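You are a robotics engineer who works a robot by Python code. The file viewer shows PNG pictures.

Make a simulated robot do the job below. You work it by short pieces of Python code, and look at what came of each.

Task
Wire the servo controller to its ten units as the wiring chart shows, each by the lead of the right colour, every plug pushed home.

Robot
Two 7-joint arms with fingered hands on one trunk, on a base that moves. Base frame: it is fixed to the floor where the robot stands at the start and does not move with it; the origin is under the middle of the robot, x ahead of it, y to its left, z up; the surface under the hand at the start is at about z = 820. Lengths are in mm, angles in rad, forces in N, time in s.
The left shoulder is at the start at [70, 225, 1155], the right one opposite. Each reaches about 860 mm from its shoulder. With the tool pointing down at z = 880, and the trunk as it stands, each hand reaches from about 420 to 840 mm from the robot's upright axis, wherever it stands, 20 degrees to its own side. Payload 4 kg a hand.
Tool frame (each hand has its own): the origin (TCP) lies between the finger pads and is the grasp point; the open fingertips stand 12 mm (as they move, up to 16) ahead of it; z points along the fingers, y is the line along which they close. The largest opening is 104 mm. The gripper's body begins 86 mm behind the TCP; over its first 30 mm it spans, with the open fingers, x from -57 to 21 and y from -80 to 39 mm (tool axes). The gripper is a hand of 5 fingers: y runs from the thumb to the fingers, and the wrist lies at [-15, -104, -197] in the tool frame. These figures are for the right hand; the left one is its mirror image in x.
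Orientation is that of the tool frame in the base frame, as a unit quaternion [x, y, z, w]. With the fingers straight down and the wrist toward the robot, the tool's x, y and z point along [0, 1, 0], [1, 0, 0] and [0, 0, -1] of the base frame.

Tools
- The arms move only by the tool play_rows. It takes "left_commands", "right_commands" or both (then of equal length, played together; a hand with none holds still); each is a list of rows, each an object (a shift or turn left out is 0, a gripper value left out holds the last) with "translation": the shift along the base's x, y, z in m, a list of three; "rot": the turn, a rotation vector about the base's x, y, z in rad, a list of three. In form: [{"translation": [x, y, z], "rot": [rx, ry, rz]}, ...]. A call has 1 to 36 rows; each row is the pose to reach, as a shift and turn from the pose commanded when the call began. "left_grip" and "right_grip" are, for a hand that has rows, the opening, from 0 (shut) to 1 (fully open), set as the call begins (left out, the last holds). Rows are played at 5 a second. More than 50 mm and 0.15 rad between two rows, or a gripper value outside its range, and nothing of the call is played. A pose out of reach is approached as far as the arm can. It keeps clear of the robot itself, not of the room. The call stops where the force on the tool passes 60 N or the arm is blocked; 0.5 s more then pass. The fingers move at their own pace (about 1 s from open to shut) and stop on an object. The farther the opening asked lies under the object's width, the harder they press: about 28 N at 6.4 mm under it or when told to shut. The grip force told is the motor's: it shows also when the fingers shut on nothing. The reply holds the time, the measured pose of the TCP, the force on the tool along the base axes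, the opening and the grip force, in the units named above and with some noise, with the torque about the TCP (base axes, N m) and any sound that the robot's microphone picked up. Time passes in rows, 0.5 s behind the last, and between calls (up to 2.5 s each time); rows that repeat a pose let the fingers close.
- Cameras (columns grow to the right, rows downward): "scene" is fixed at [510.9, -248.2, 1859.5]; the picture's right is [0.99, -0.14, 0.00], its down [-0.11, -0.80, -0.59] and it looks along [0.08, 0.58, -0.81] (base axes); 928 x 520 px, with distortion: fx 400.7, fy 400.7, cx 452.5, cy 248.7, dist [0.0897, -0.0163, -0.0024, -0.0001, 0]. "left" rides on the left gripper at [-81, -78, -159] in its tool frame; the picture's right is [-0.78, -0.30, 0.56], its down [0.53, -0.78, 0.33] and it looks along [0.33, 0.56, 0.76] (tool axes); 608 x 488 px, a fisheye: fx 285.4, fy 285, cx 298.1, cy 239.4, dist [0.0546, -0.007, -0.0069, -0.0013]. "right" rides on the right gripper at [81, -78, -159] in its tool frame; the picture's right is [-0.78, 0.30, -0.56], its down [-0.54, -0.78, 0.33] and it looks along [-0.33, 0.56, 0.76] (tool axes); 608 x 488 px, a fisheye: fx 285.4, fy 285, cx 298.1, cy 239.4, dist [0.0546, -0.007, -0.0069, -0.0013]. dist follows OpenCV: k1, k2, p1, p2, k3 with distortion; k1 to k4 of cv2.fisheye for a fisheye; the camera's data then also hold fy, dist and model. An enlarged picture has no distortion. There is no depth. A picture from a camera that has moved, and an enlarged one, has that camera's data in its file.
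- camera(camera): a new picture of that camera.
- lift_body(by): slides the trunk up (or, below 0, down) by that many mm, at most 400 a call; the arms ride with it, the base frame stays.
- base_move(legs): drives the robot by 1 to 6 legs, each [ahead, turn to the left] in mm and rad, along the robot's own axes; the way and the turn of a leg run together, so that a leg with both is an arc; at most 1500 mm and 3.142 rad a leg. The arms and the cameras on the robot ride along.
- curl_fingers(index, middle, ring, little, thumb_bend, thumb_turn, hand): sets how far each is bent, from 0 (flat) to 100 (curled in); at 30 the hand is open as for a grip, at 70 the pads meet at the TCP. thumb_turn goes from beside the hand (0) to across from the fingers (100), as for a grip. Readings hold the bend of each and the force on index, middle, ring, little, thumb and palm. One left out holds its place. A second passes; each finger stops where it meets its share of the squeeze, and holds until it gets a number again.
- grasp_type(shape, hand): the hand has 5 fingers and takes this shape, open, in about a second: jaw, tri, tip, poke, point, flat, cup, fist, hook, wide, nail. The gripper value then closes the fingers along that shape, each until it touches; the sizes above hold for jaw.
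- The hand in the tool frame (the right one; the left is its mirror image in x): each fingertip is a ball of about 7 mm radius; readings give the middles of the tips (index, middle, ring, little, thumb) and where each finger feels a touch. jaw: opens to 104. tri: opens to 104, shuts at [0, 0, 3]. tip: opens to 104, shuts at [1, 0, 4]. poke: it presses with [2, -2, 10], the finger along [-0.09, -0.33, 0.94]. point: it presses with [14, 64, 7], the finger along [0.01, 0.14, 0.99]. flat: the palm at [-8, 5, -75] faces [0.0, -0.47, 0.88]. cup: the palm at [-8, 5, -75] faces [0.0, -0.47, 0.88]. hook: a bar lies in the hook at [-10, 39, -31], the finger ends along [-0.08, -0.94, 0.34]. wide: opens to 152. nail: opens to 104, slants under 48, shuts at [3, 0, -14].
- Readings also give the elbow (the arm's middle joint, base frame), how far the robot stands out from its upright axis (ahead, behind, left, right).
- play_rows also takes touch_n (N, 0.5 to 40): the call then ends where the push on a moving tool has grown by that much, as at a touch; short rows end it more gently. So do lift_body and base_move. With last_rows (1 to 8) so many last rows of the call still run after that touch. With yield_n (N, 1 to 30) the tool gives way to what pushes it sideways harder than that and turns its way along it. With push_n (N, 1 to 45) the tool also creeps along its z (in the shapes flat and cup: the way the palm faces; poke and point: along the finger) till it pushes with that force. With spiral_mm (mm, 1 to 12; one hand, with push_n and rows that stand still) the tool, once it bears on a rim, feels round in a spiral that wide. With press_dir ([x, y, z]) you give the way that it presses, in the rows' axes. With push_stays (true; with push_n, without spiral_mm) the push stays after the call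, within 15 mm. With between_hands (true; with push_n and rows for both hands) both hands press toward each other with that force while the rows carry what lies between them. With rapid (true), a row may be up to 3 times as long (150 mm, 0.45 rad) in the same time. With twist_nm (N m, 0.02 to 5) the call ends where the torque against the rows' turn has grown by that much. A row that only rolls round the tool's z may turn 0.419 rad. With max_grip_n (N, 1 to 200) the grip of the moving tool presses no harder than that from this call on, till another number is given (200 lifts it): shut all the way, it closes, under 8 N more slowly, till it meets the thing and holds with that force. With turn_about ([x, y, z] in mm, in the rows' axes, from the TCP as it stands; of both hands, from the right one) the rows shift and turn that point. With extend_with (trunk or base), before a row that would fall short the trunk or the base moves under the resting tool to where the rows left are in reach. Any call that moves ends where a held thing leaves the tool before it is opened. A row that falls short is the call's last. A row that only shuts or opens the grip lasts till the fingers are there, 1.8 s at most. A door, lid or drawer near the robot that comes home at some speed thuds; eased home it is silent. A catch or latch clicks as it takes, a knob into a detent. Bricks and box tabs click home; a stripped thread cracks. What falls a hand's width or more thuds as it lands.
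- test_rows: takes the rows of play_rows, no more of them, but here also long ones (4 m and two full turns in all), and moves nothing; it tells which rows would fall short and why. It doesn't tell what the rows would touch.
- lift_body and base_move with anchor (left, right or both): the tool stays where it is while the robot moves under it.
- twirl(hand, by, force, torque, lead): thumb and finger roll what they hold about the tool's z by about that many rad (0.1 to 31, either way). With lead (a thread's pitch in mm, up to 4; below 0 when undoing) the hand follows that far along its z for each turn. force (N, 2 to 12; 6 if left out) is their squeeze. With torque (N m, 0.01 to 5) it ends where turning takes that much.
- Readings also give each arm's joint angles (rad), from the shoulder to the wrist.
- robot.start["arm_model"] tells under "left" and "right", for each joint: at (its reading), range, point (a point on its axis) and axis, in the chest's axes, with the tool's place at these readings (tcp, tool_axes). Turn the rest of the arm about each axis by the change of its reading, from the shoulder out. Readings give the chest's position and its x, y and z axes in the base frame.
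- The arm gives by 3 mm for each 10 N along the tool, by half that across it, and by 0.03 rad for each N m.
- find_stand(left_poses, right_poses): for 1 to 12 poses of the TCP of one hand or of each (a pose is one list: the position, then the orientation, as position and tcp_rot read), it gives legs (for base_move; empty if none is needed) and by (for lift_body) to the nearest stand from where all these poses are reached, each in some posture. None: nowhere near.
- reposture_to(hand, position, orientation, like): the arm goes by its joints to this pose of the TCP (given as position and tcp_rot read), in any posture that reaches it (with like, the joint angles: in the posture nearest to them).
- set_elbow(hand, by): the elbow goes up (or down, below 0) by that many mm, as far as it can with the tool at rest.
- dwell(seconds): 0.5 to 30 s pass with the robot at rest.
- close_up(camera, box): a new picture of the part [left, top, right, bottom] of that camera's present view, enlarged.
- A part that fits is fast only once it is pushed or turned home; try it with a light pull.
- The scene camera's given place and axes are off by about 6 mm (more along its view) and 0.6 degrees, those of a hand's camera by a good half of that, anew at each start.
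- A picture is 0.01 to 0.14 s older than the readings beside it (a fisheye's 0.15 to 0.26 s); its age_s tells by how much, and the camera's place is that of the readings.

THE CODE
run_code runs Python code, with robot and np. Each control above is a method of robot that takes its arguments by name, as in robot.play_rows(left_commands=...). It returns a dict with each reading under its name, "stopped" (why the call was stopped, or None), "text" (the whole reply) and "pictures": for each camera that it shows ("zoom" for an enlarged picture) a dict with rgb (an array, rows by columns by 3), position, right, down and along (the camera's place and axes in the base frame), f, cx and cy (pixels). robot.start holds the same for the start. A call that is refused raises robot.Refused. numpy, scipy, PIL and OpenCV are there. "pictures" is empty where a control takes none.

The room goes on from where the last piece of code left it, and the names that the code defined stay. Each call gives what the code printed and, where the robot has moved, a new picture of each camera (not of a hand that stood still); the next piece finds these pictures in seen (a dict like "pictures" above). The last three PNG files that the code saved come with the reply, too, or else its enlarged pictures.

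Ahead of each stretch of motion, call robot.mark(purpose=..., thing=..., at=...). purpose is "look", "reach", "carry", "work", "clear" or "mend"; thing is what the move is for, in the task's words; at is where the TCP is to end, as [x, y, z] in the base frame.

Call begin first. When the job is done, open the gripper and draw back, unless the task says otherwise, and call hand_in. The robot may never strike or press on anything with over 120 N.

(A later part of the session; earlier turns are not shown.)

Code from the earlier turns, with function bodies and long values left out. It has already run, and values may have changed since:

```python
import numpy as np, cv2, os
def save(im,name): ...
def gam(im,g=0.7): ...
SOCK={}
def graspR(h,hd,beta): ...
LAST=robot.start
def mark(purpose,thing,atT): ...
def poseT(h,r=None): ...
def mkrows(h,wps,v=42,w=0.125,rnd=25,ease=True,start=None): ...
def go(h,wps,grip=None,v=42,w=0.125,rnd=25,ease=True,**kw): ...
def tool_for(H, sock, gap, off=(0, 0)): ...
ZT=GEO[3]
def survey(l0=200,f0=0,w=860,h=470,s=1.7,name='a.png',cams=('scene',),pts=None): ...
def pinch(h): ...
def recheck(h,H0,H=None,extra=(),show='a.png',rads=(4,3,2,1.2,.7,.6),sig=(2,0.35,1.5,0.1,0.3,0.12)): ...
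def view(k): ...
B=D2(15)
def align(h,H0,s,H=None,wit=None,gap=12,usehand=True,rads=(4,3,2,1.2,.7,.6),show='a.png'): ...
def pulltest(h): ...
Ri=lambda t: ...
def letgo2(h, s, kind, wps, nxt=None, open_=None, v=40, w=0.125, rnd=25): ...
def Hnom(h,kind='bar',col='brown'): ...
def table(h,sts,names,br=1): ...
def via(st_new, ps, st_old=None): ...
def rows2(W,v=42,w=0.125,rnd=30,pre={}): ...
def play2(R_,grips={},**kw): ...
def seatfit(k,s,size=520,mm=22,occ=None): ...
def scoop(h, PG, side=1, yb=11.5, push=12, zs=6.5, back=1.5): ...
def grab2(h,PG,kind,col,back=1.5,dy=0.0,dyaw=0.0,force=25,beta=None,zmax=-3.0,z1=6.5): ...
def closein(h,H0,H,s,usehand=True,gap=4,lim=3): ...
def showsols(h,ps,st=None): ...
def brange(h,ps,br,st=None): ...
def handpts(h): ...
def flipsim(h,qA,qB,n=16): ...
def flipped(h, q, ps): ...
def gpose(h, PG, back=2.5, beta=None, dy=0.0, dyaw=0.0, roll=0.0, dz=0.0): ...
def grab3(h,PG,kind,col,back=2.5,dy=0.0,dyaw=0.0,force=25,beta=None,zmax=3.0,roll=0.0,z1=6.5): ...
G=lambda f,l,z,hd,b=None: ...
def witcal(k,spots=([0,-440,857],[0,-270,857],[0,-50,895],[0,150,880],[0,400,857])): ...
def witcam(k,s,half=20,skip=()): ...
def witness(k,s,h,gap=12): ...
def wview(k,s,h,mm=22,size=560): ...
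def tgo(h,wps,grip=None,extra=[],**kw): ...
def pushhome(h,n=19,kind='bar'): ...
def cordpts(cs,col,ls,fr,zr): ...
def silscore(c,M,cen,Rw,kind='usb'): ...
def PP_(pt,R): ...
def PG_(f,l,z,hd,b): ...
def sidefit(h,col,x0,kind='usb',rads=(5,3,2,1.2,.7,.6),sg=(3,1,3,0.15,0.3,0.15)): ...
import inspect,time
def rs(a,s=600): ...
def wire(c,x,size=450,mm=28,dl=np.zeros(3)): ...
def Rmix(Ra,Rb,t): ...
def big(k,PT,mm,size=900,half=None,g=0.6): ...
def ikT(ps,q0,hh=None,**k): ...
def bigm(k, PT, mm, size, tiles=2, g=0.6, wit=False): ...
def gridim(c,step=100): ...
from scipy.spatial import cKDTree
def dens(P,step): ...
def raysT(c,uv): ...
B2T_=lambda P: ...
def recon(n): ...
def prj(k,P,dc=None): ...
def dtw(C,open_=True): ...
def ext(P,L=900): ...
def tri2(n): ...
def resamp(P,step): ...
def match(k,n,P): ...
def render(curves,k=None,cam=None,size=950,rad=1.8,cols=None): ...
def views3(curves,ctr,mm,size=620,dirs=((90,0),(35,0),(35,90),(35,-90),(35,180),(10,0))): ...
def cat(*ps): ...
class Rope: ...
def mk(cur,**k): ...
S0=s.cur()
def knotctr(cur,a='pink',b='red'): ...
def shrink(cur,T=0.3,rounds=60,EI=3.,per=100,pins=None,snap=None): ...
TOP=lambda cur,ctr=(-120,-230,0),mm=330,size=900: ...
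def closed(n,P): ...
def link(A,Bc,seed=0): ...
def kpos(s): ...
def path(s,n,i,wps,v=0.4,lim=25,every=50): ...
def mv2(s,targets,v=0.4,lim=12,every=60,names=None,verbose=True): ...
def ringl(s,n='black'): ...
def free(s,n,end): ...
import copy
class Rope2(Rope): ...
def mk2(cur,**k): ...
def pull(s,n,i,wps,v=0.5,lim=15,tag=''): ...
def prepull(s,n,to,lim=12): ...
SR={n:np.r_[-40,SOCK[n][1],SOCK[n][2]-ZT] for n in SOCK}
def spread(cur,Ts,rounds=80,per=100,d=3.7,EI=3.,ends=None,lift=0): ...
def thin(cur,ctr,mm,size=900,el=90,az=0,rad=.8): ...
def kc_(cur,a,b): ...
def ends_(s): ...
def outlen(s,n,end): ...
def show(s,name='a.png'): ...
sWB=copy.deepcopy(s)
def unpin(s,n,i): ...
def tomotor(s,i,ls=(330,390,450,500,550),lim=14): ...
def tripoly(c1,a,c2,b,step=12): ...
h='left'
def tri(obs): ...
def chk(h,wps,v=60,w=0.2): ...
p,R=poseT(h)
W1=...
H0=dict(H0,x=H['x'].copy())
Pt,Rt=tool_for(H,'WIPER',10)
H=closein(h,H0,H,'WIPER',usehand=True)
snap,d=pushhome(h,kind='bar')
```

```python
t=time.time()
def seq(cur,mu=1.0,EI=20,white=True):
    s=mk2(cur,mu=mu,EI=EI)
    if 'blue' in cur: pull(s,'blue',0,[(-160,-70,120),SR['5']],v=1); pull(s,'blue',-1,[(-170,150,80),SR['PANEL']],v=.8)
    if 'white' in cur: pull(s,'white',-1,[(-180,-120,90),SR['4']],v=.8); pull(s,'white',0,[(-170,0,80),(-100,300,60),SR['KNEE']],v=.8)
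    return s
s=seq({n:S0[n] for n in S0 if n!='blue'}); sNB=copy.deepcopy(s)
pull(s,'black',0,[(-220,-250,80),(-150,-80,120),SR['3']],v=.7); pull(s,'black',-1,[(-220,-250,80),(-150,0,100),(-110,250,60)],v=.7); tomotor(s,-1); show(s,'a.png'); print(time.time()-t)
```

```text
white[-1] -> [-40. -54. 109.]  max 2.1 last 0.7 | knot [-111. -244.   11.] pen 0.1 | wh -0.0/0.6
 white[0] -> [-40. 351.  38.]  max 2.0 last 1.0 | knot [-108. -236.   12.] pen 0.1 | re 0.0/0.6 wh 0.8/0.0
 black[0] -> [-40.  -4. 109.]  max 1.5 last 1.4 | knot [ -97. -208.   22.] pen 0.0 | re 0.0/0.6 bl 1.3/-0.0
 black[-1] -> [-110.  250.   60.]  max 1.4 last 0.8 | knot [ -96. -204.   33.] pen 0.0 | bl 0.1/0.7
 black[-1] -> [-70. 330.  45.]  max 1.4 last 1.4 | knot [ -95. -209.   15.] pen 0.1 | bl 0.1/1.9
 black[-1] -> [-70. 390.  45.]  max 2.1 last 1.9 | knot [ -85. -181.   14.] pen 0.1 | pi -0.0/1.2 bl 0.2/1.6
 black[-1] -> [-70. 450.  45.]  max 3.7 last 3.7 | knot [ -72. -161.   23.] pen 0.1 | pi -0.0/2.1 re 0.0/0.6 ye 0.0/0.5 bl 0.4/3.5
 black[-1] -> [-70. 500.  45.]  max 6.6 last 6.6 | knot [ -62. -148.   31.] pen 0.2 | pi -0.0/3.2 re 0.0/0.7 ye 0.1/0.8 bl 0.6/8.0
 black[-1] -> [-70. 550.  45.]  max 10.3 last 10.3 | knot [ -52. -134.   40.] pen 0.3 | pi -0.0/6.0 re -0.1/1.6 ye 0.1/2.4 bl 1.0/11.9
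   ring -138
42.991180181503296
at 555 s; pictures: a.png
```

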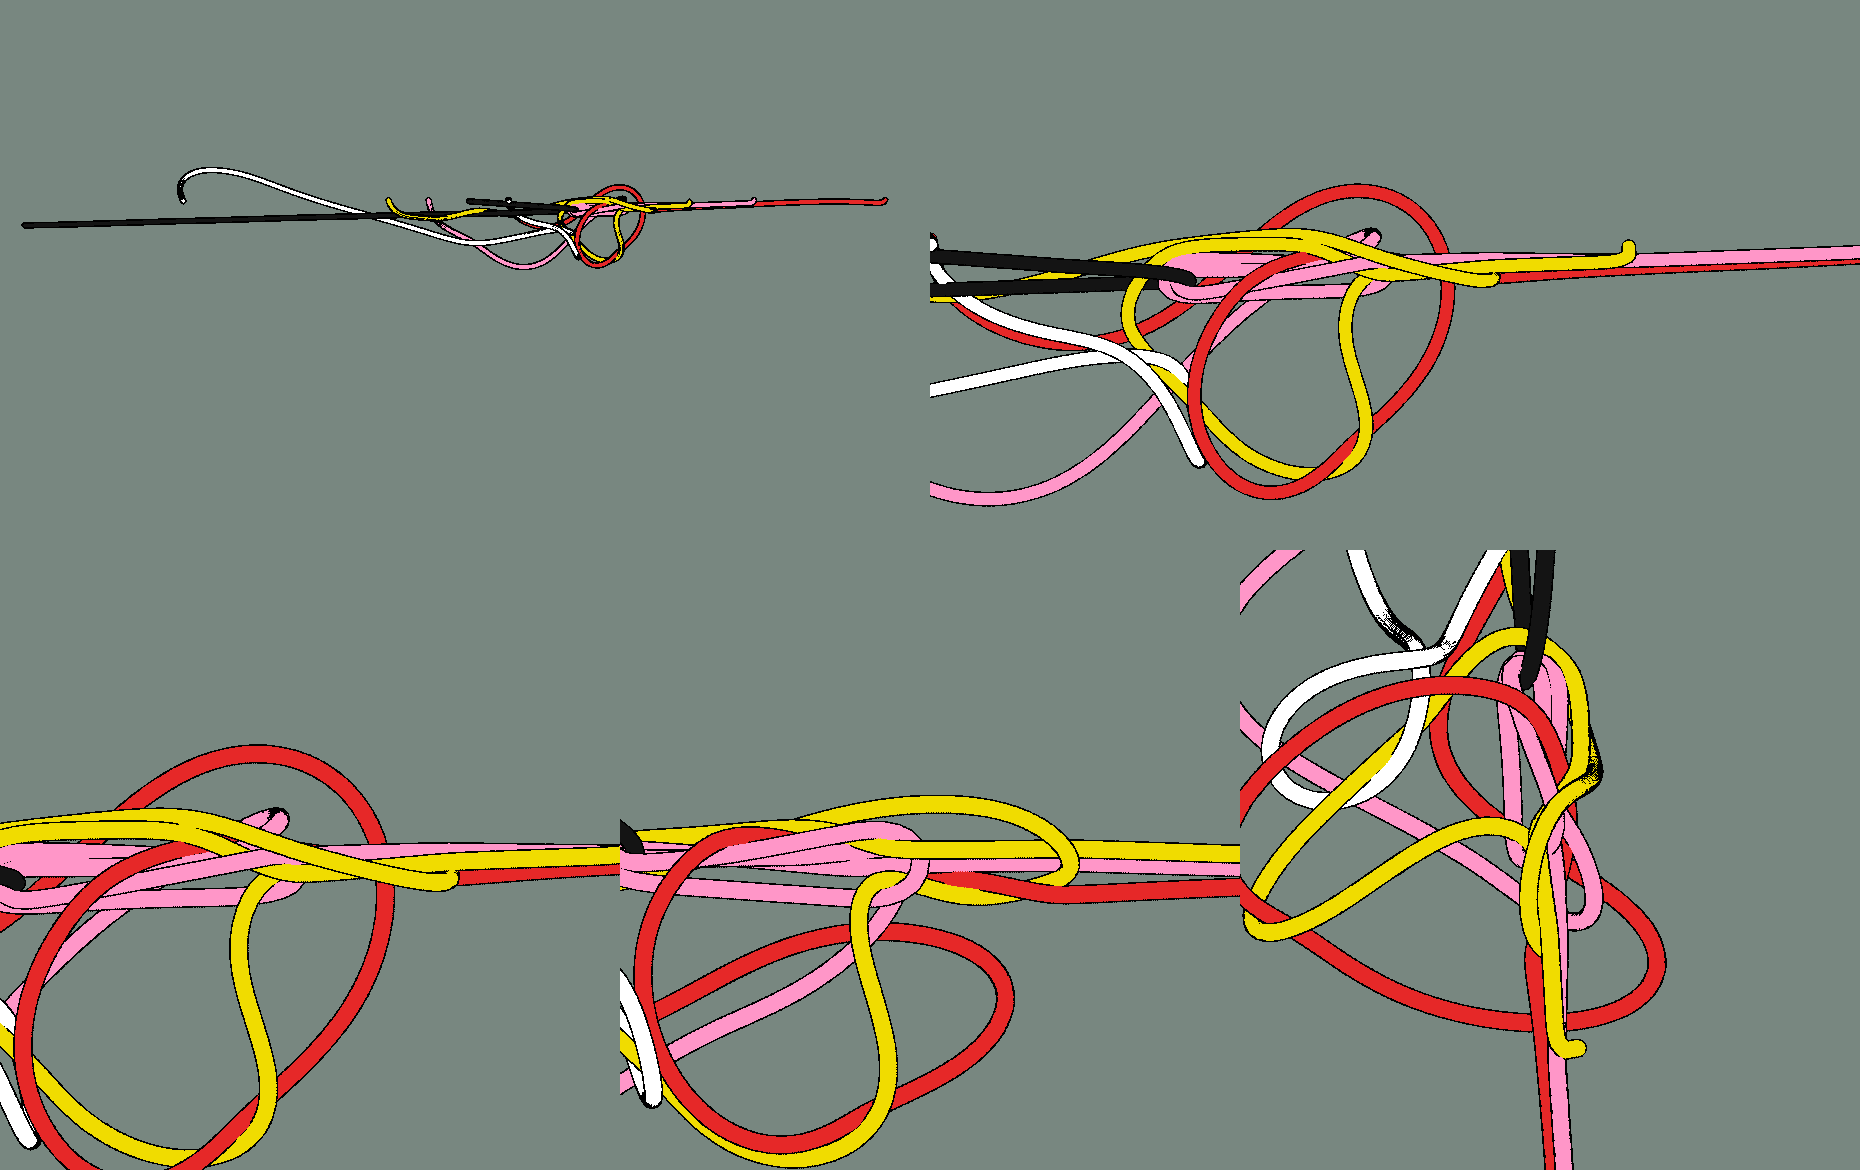

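```python
t=time.time(); s=copy.deepcopy(sWB)
pull(s,'black',0,[(-220,-250,80),(-150,-80,120),SR['3']],v=.7); print(ends_(s)); pull(s,'black',-1,[(-220,-250,80),(-150,0,100),(-110,250,60)],v=.7); tomotor(s,-1,lim=20); print(time.time()-t)
s=copy.deepcopy(sWB)
pull(s,'black',-1,[(-220,-250,80),(-150,-80,120),SR['3']],v=.7); print(ends_(s)); pull(s,'black',0,[(-220,-250,80),(-150,0,100),(-110,250,60)],v=.7); tomotor(s,0,lim=20); show(s,'a.png'); print(time.time()-t)
```

```text
black[0] -> [-40.  -4. 109.]  max 1.6 last 1.6 | knot [ -84. -220.   31.] pen 0.1 | re -0.0/1.2 bl 1.9/0.0
{'pink': (315, 105), 'red': (261, 261), 'yellow': (396, 36), 'black': (219, 162), 'blue': (216, 495), 'white': (-1, -1)}
 black[-1] -> [-110.  250.   60.]  max 1.9 last 1.2 | knot [ -90. -186.   30.] pen 0.0 | re -0.0/0.5 bl 0.1/0.7
 black[-1] -> [-70. 330.  45.]  max 0.9 last 0.9 | knot [ -85. -186.   20.] pen 0.0 | bl 0.0/0.9
 black[-1] -> [-70. 390.  45.]  max 3.2 last 3.1 | knot [ -75. -176.   15.] pen 0.1 | pi -0.0/2.1 bl 0.1/2.9
 black[-1] -> [-70. 450.  45.]  max 5.5 last 5.5 | knot [ -64. -149.   24.] pen 0.2 | pi -0.0/4.1 re -0.0/0.9 bl 0.3/5.6
 black[-1] -> [-70. 500.  45.]  max 5.8 last 5.8 | knot [ -58. -137.   34.] pen 0.2 | pi -0.0/4.5 re -0.0/0.8 bl 0.5/6.0
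 black[-1] -> [-70. 550.  45.]  max 7.3 last 7.2 | knot [ -56. -122.   38.] pen 0.3 | pi -0.0/6.0 re -0.0/1.8 ye 0.1/1.3 bl 0.6/8.0
   ring -125
26.785234689712524
 black[-1] -> [-40.  -4. 109.]  max 0.9 last 0.7 | knot [-101. -234.   16.] pen 0.0 | bl -0.0/0.8
{'pink': (291, 108), 'red': (261, 261), 'yellow': (396, 69), 'black': (156, 219), 'blue': (222, 495), 'white': (-1, -1)}
 black[0] -> [-110.  250.   60.]  max 2.2 last 1.0 | knot [ -94. -181.   30.] pen 0.0 | re 0.0/0.7 bl 1.1/-0.1
 black[0] -> [-70. 330.  45.]  max 2.6 last 2.6 | knot [ -89. -170.   26.] pen 0.1 | pi 0.0/1.4 re -0.0/1.2 bl 3.0/-0.1
 black[0] -> [-70. 390.  45.]  max 3.9 last 3.7 | knot [ -80. -154.   23.] pen 0.2 | pi -0.0/1.7 bl 3.0/0.0
 black[0] -> [-70. 450.  45.]  max 4.2 last 4.2 | knot [ -63. -141.   26.] pen 0.2 | pi -0.0/1.5 re -0.0/0.6 ye 0.0/0.7 bl 4.5/-0.1
 black[0] -> [-70. 500.  45.]  max 5.6 last 5.6 | knot [ -55. -131.   30.] pen 0.2 | pi 0.0/2.7 re 0.0/1.3 ye 0.0/2.7 bl 5.8/0.5
 black[0] -> [-70. 550.  45.]  max 9.9 last 9.9 | knot [-50. -76.  38.] pen 0.4 | pi 0.0/4.4 re -0.1/2.3 ye 0.0/5.2 bl 9.7/0.3
   ring -128
57.34198355674744
at 555 s; pictures: a.png
```

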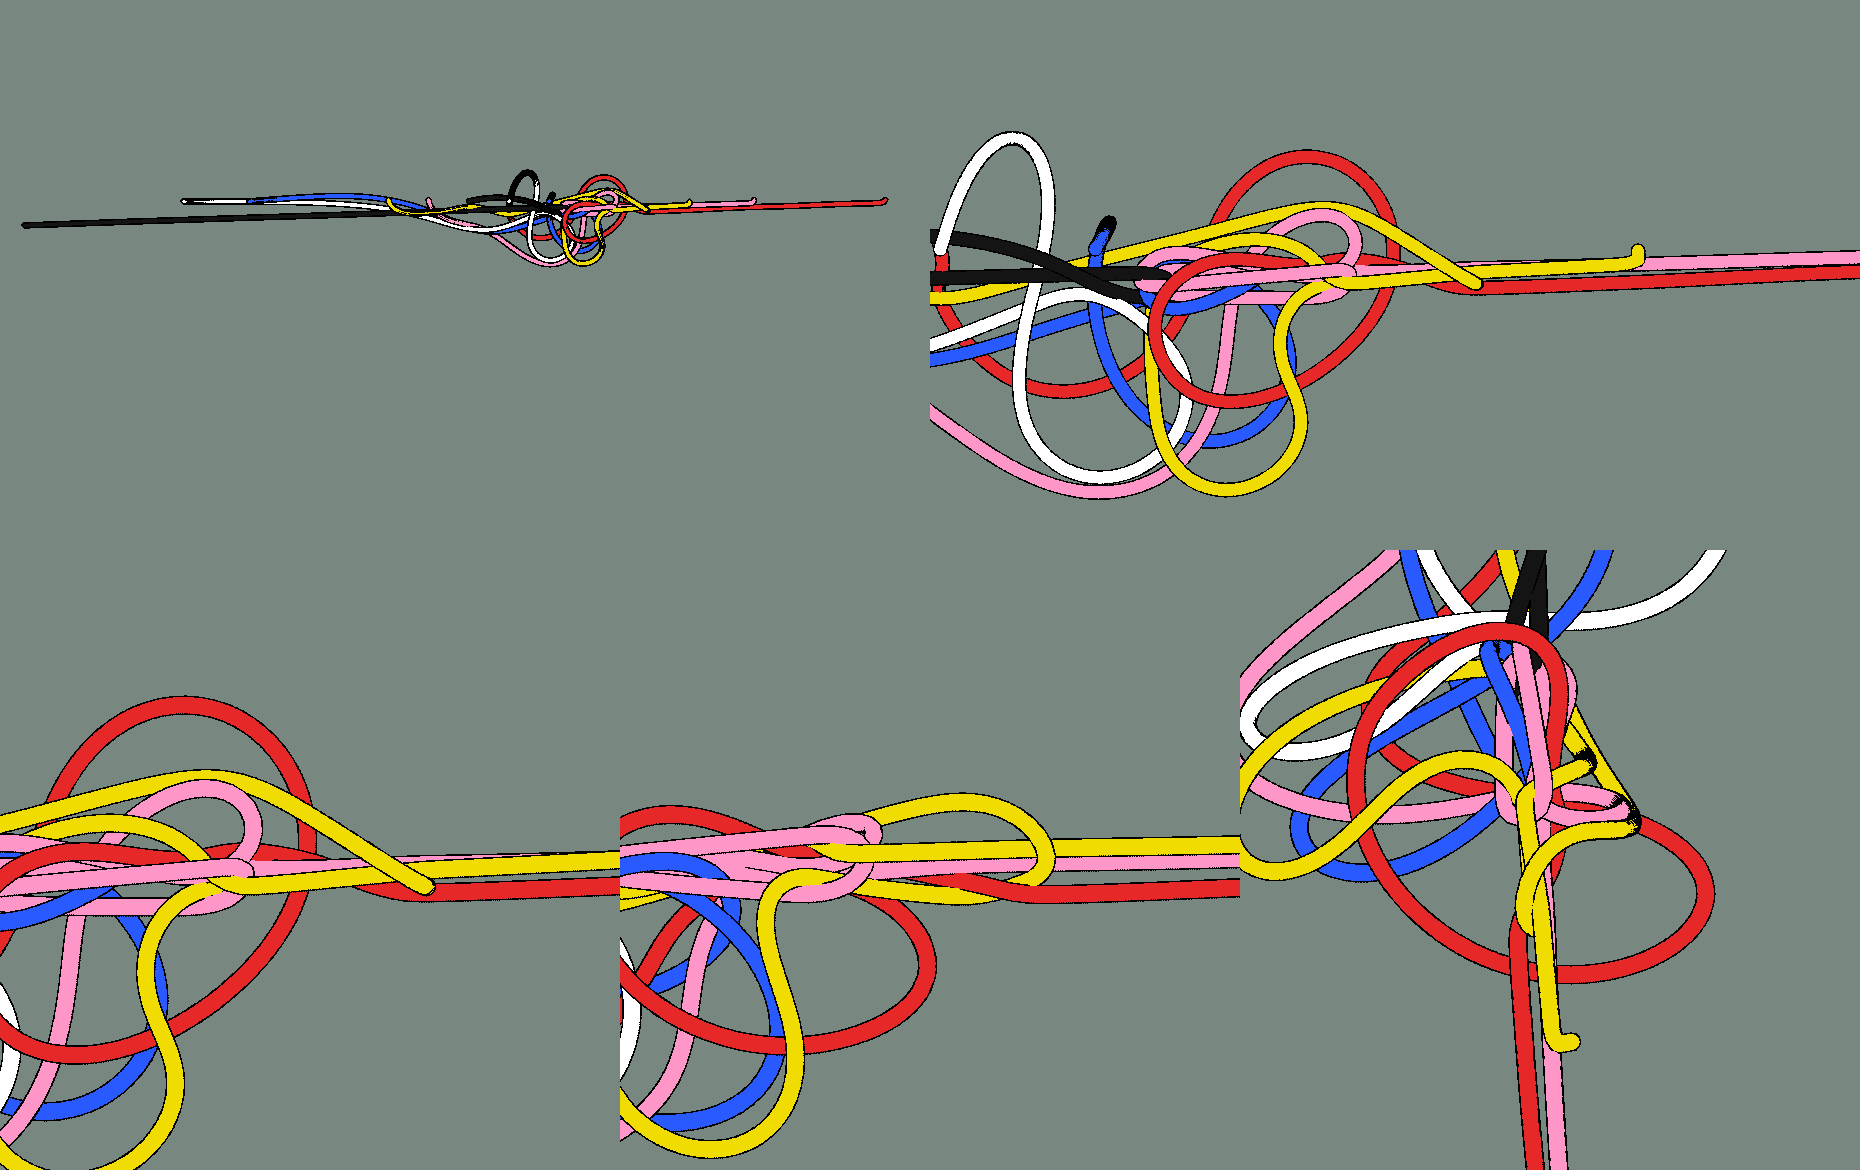

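```python
import inspect
Zs=survey(l0=260,f0=-20,w=760,h=400,s=1.9,name='a.png',cams=('scene',))
c=view('scene'); save(c['rgb'],'b.png')
```

```text
at 555 s; pictures: a.png, b.png
```

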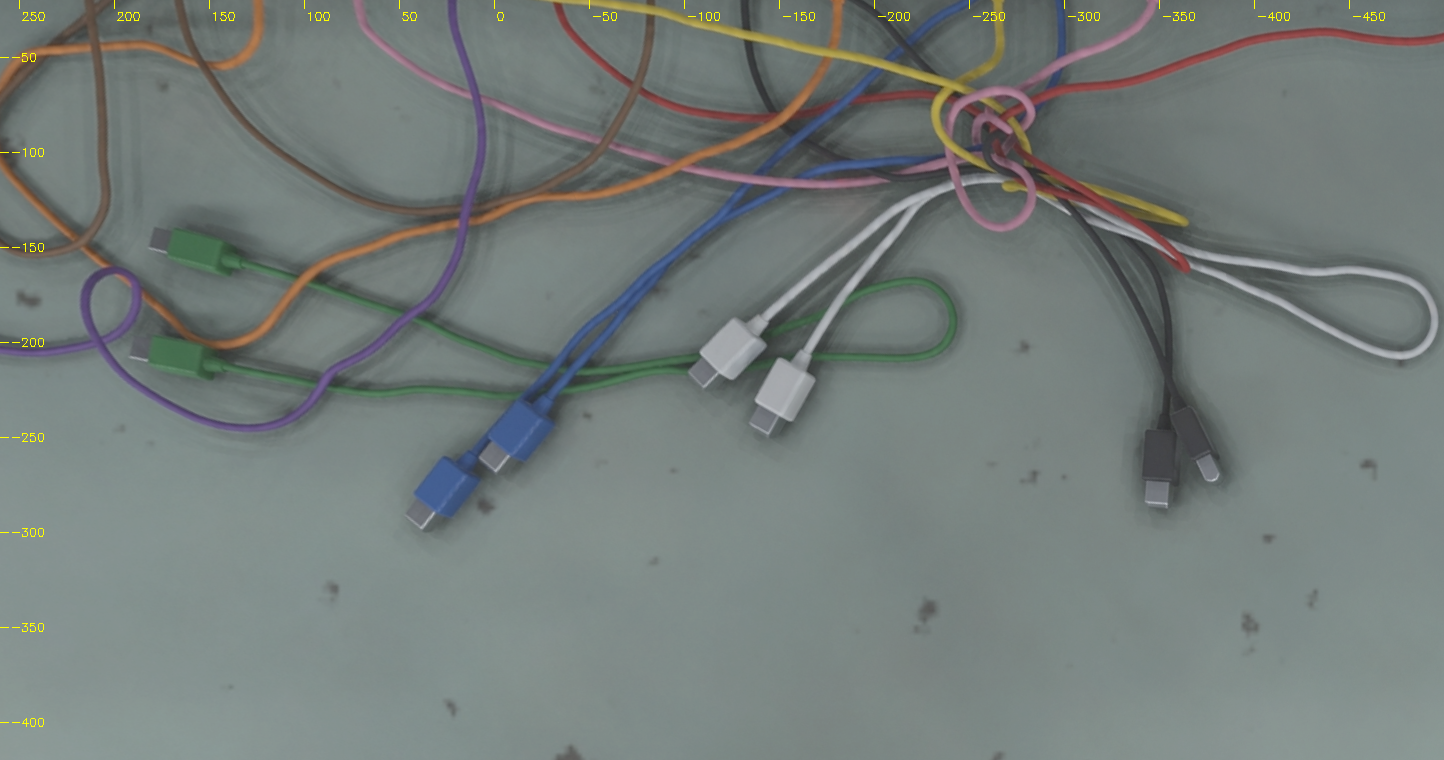

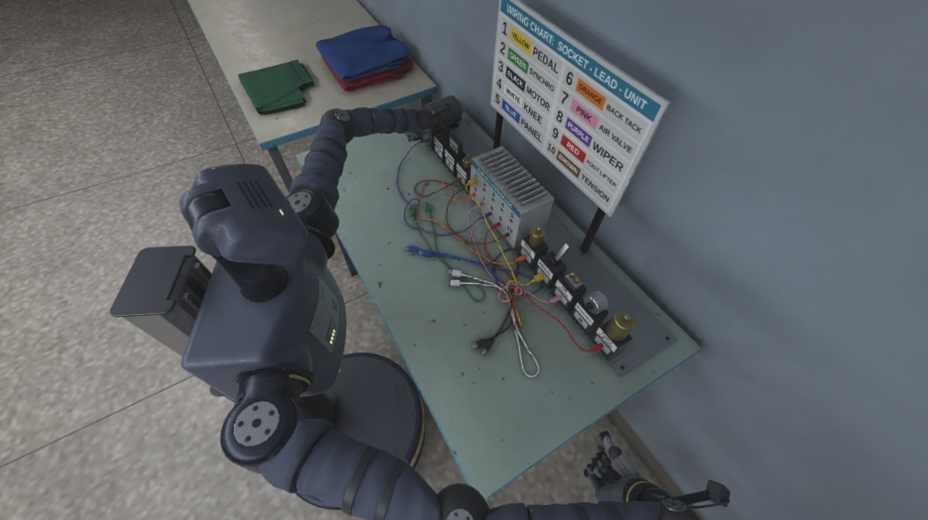

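```python
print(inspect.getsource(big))
a=big('scene',[-215,-45,ZT+5],150,900); 
print(type(a))
b=big('scene',[-130,-130,ZT+5],150,900)
def rgbof(x): return x['rgb'] if isinstance(x,dict) else x
save(gam(rgbof(a)),'a.png'); save(gam(rgbof(b)),'b.png')
c=big('scene',[-70,-250,ZT+20],240,1100); save(gam(rgbof(c)),'c.png')
```

```text
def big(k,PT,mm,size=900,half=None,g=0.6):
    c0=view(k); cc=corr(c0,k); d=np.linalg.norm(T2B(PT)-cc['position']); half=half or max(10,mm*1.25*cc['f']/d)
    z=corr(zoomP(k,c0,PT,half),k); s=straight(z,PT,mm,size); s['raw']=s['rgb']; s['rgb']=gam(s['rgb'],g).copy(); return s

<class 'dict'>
at 555 s; pictures: a.png, b.png, c.png
```

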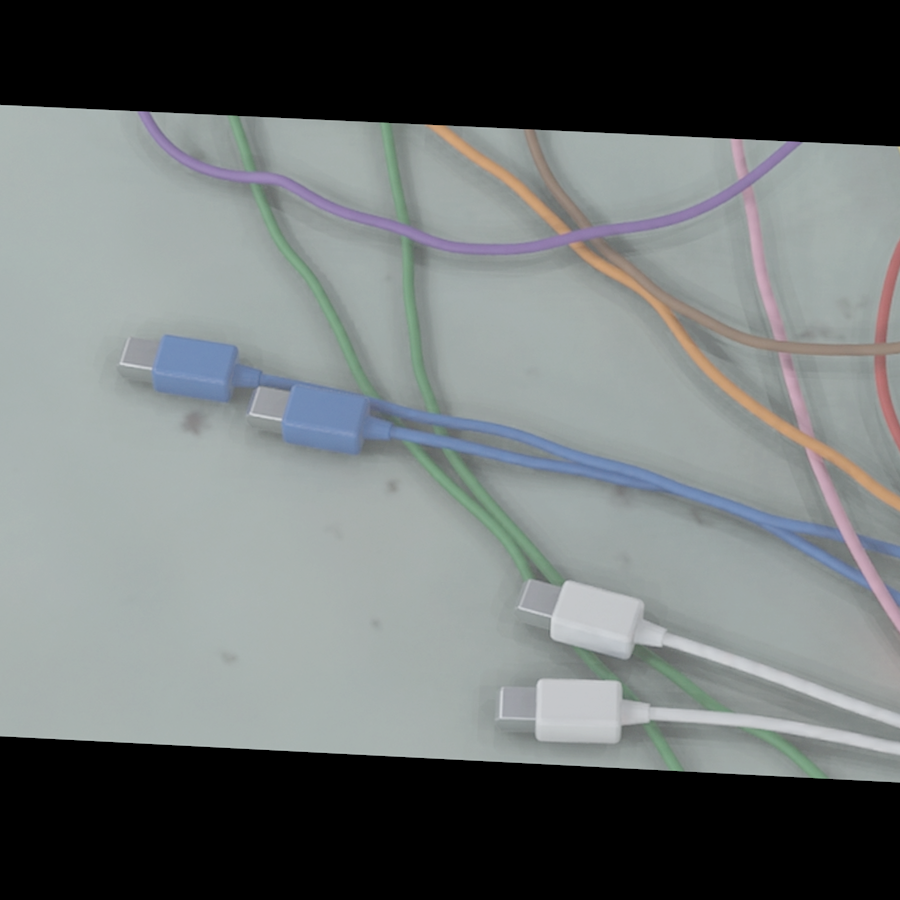

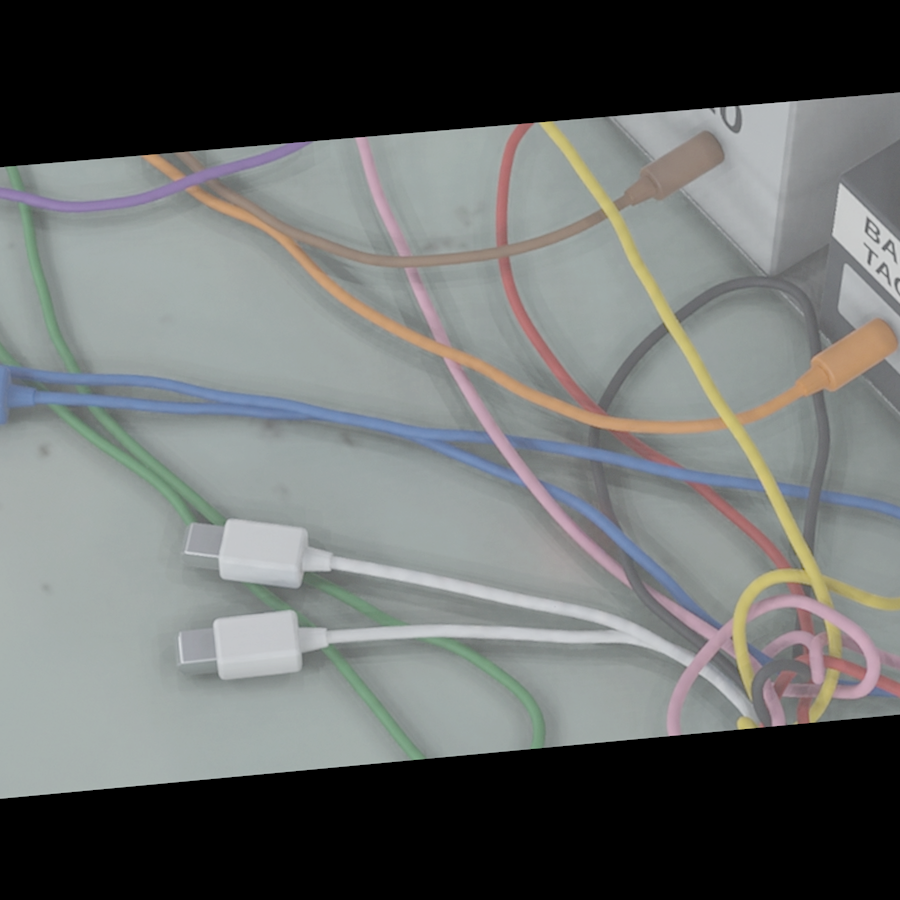

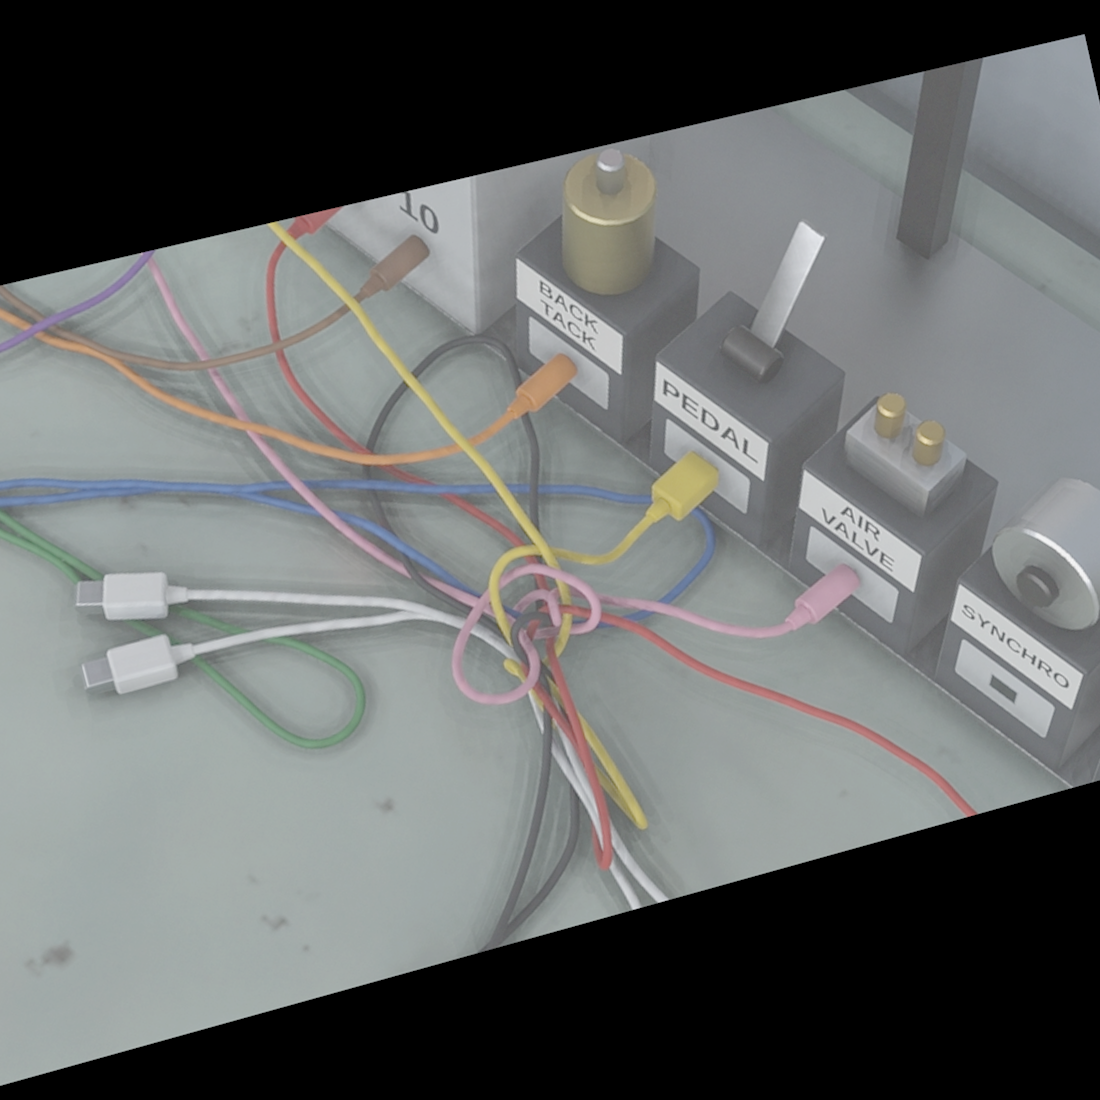

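```python
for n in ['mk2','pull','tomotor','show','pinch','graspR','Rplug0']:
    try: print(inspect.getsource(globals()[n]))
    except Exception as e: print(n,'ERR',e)
print(type(S0), [a for a in dir(S0) if not a.startswith('__')] if not isinstance(S0,dict) else S0.keys())
print(graspR('left',0,B).round(2), pinch('left'))
print(LAST['left_fingertips'],LAST['left_opening'] if 'left_opening' in LAST else [k for k in LAST])
```

```text
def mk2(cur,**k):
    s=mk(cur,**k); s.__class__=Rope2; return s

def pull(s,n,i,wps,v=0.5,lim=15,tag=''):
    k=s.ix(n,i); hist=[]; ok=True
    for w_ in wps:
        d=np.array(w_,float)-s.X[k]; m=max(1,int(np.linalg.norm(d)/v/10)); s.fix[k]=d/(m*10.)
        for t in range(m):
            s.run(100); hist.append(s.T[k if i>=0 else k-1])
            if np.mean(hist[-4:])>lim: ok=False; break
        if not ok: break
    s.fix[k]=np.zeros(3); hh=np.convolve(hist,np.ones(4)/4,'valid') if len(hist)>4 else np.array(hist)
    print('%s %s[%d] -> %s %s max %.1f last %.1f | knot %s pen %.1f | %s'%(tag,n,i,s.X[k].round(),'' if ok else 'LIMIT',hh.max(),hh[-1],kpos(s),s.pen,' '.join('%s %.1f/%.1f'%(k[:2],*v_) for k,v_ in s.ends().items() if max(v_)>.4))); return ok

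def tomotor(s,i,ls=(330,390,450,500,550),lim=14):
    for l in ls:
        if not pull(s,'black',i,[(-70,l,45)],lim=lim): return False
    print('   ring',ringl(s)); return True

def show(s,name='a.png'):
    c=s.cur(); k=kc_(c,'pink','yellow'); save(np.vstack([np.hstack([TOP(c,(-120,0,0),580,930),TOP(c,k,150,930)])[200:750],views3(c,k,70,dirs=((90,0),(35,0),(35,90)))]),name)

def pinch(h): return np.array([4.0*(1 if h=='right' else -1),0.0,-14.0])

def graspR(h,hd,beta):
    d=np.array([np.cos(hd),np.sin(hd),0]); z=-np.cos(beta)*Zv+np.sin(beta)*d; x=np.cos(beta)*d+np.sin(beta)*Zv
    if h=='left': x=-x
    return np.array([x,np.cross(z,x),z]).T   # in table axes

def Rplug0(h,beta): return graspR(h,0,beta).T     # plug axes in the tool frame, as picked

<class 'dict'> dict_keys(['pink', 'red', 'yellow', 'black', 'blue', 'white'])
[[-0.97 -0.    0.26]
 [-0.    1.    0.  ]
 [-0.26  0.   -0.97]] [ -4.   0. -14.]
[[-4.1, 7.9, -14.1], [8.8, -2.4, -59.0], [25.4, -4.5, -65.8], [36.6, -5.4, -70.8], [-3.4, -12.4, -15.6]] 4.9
at 555 s; pictures: none, as the robot has not moved
```

```python
for k,v in S0.items(): v=np.array(v); print(k,v.shape,v[0].round(),v[-1].round())
import time
t=time.time(); s=mk2(S0); s.run(200); print(time.time()-t); show(s)
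```

```text
pink (265, 3) [-38.  46.  44.] [ -38. -360.   38.]
red (265, 3) [-38. -54.  44.] [ -38. -524.   38.]
yellow (263, 3) [-38.  96. 109.] [ -40. -279.   39.]
black (265, 3) [-236. -357.    6.] [-240. -348.    6.]
blue (266, 3) [-238.  -35.    6.] [-252.   17.    6.]
white (266, 3) [-192. -157.    8.] [-204. -172.    8.]
0.2146625518798828
at 555 s; pictures: a.png
```

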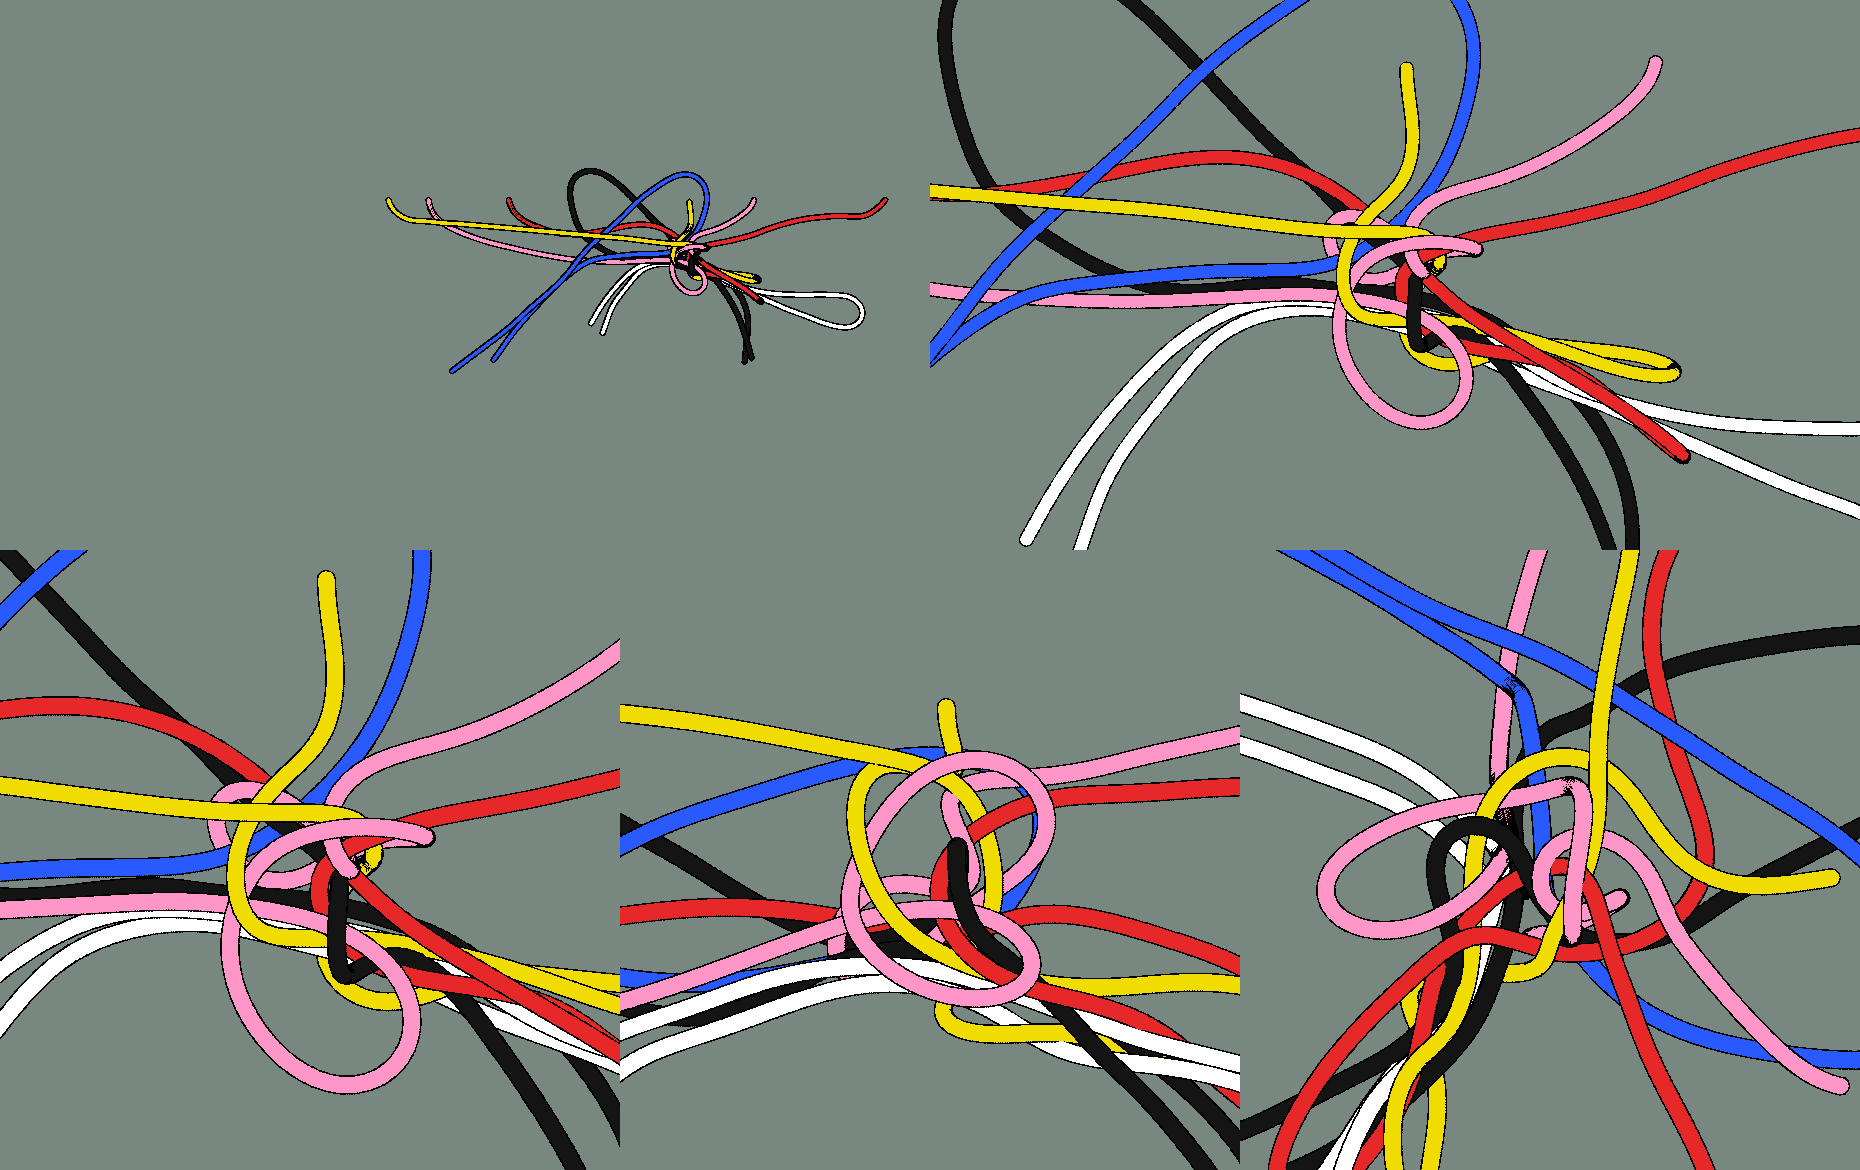

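```python
a=big('scene',[-135,-120,ZT+5],70,800,half=45,g=0.8); b=big('scene',[-190,-65,ZT+5],70,800,half=45,g=0.8)
save(np.hstack([b['rgb'],a['rgb']]),'a.png')
a=big('right',[-150,-100,ZT+5],150,900,half=45,g=0.8); save(a['rgb'],'b.png')
c=big('scene',[-250,-5,ZT+5],55,800,half=40,g=0.8); save(c['rgb'],'c.png')
```

```text
at 555 s; pictures: a.png, b.png, c.png
```

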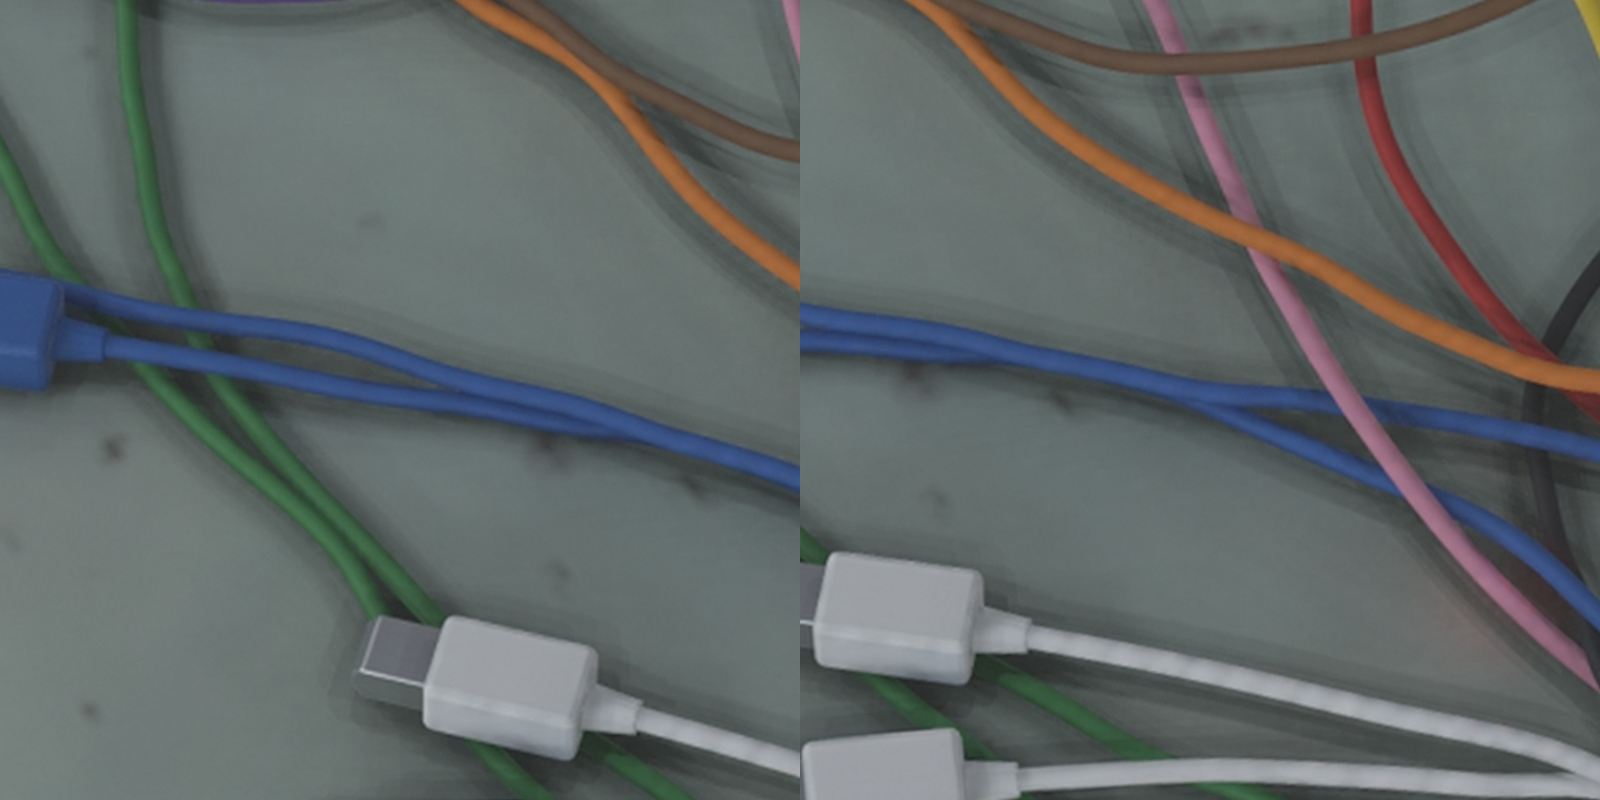

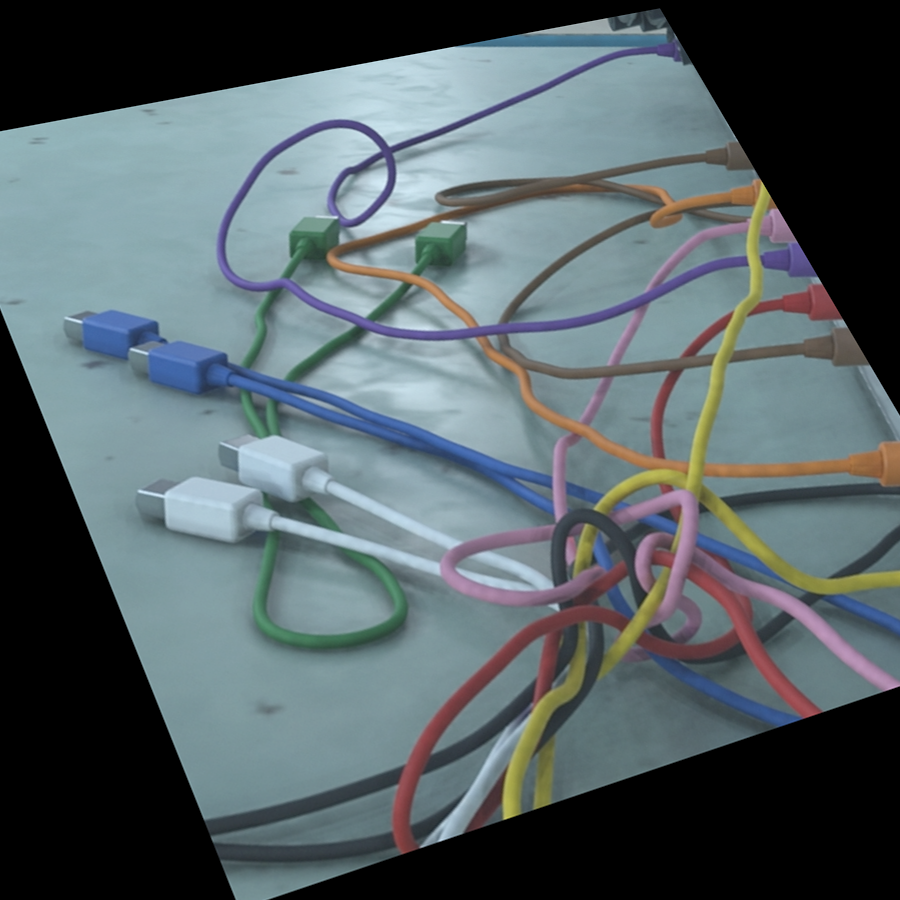

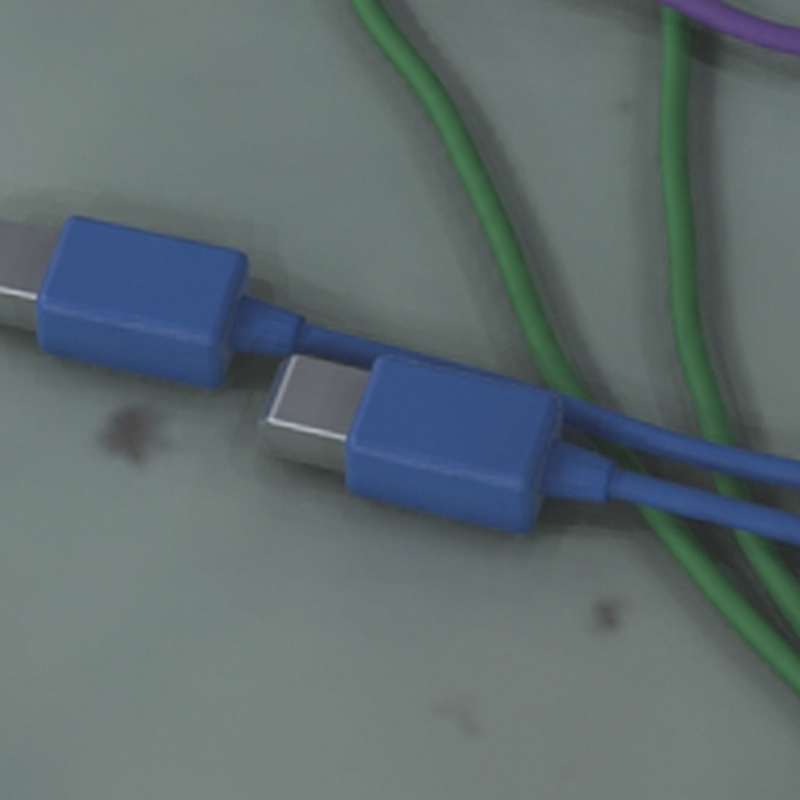

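```python
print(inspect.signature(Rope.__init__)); 
S1={k:np.array(v,float).copy() for k,v in S0.items()}
P=S1['pink']; Bq=S1['blue']
d,j=cKDTree(P[:,:2]).query(Bq[:,:2]); idx=[i for i in range(len(Bq)) if d[i]<3 and Bq[i,1]>-220]
print([(i,Bq[i].round(),P[j[i]].round()) for i in idx])
wP=np.exp(-((P[:,1]+135)/45)**2)*(np.arange(len(P))<110); P[:,2]=P[:,2]*(1-wP)+wP*11
wB=np.clip(1.5*np.exp(-(((Bq[:,1]+140)/28)**2)),0,1); Bq[:,2]=Bq[:,2]*(1-wB)+wB*2.2
print([(i,Bq[i].round(),P[j[i]].round()) for i in idx])
s=mk2(S1); s.run(400); S1=s.cur(); show(s)
def seatrope(s,n,i,sock):
    q=SOCK[sock]-[0,0,ZT]+[-40,0,0]; return q
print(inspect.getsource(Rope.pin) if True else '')
```

```text
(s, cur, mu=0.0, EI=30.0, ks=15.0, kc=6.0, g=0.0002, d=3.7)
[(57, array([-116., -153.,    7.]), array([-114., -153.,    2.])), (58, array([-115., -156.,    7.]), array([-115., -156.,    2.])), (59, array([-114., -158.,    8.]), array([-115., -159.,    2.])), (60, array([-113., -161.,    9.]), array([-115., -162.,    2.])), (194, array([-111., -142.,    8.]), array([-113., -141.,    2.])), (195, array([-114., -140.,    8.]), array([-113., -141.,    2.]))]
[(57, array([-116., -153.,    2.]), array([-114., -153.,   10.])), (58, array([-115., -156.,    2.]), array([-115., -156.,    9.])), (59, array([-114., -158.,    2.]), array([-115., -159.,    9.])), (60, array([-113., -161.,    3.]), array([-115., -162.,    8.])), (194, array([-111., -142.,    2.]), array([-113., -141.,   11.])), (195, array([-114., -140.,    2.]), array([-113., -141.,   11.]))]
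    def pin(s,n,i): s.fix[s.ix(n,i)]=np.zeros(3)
at 555 s; pictures: a.png
```

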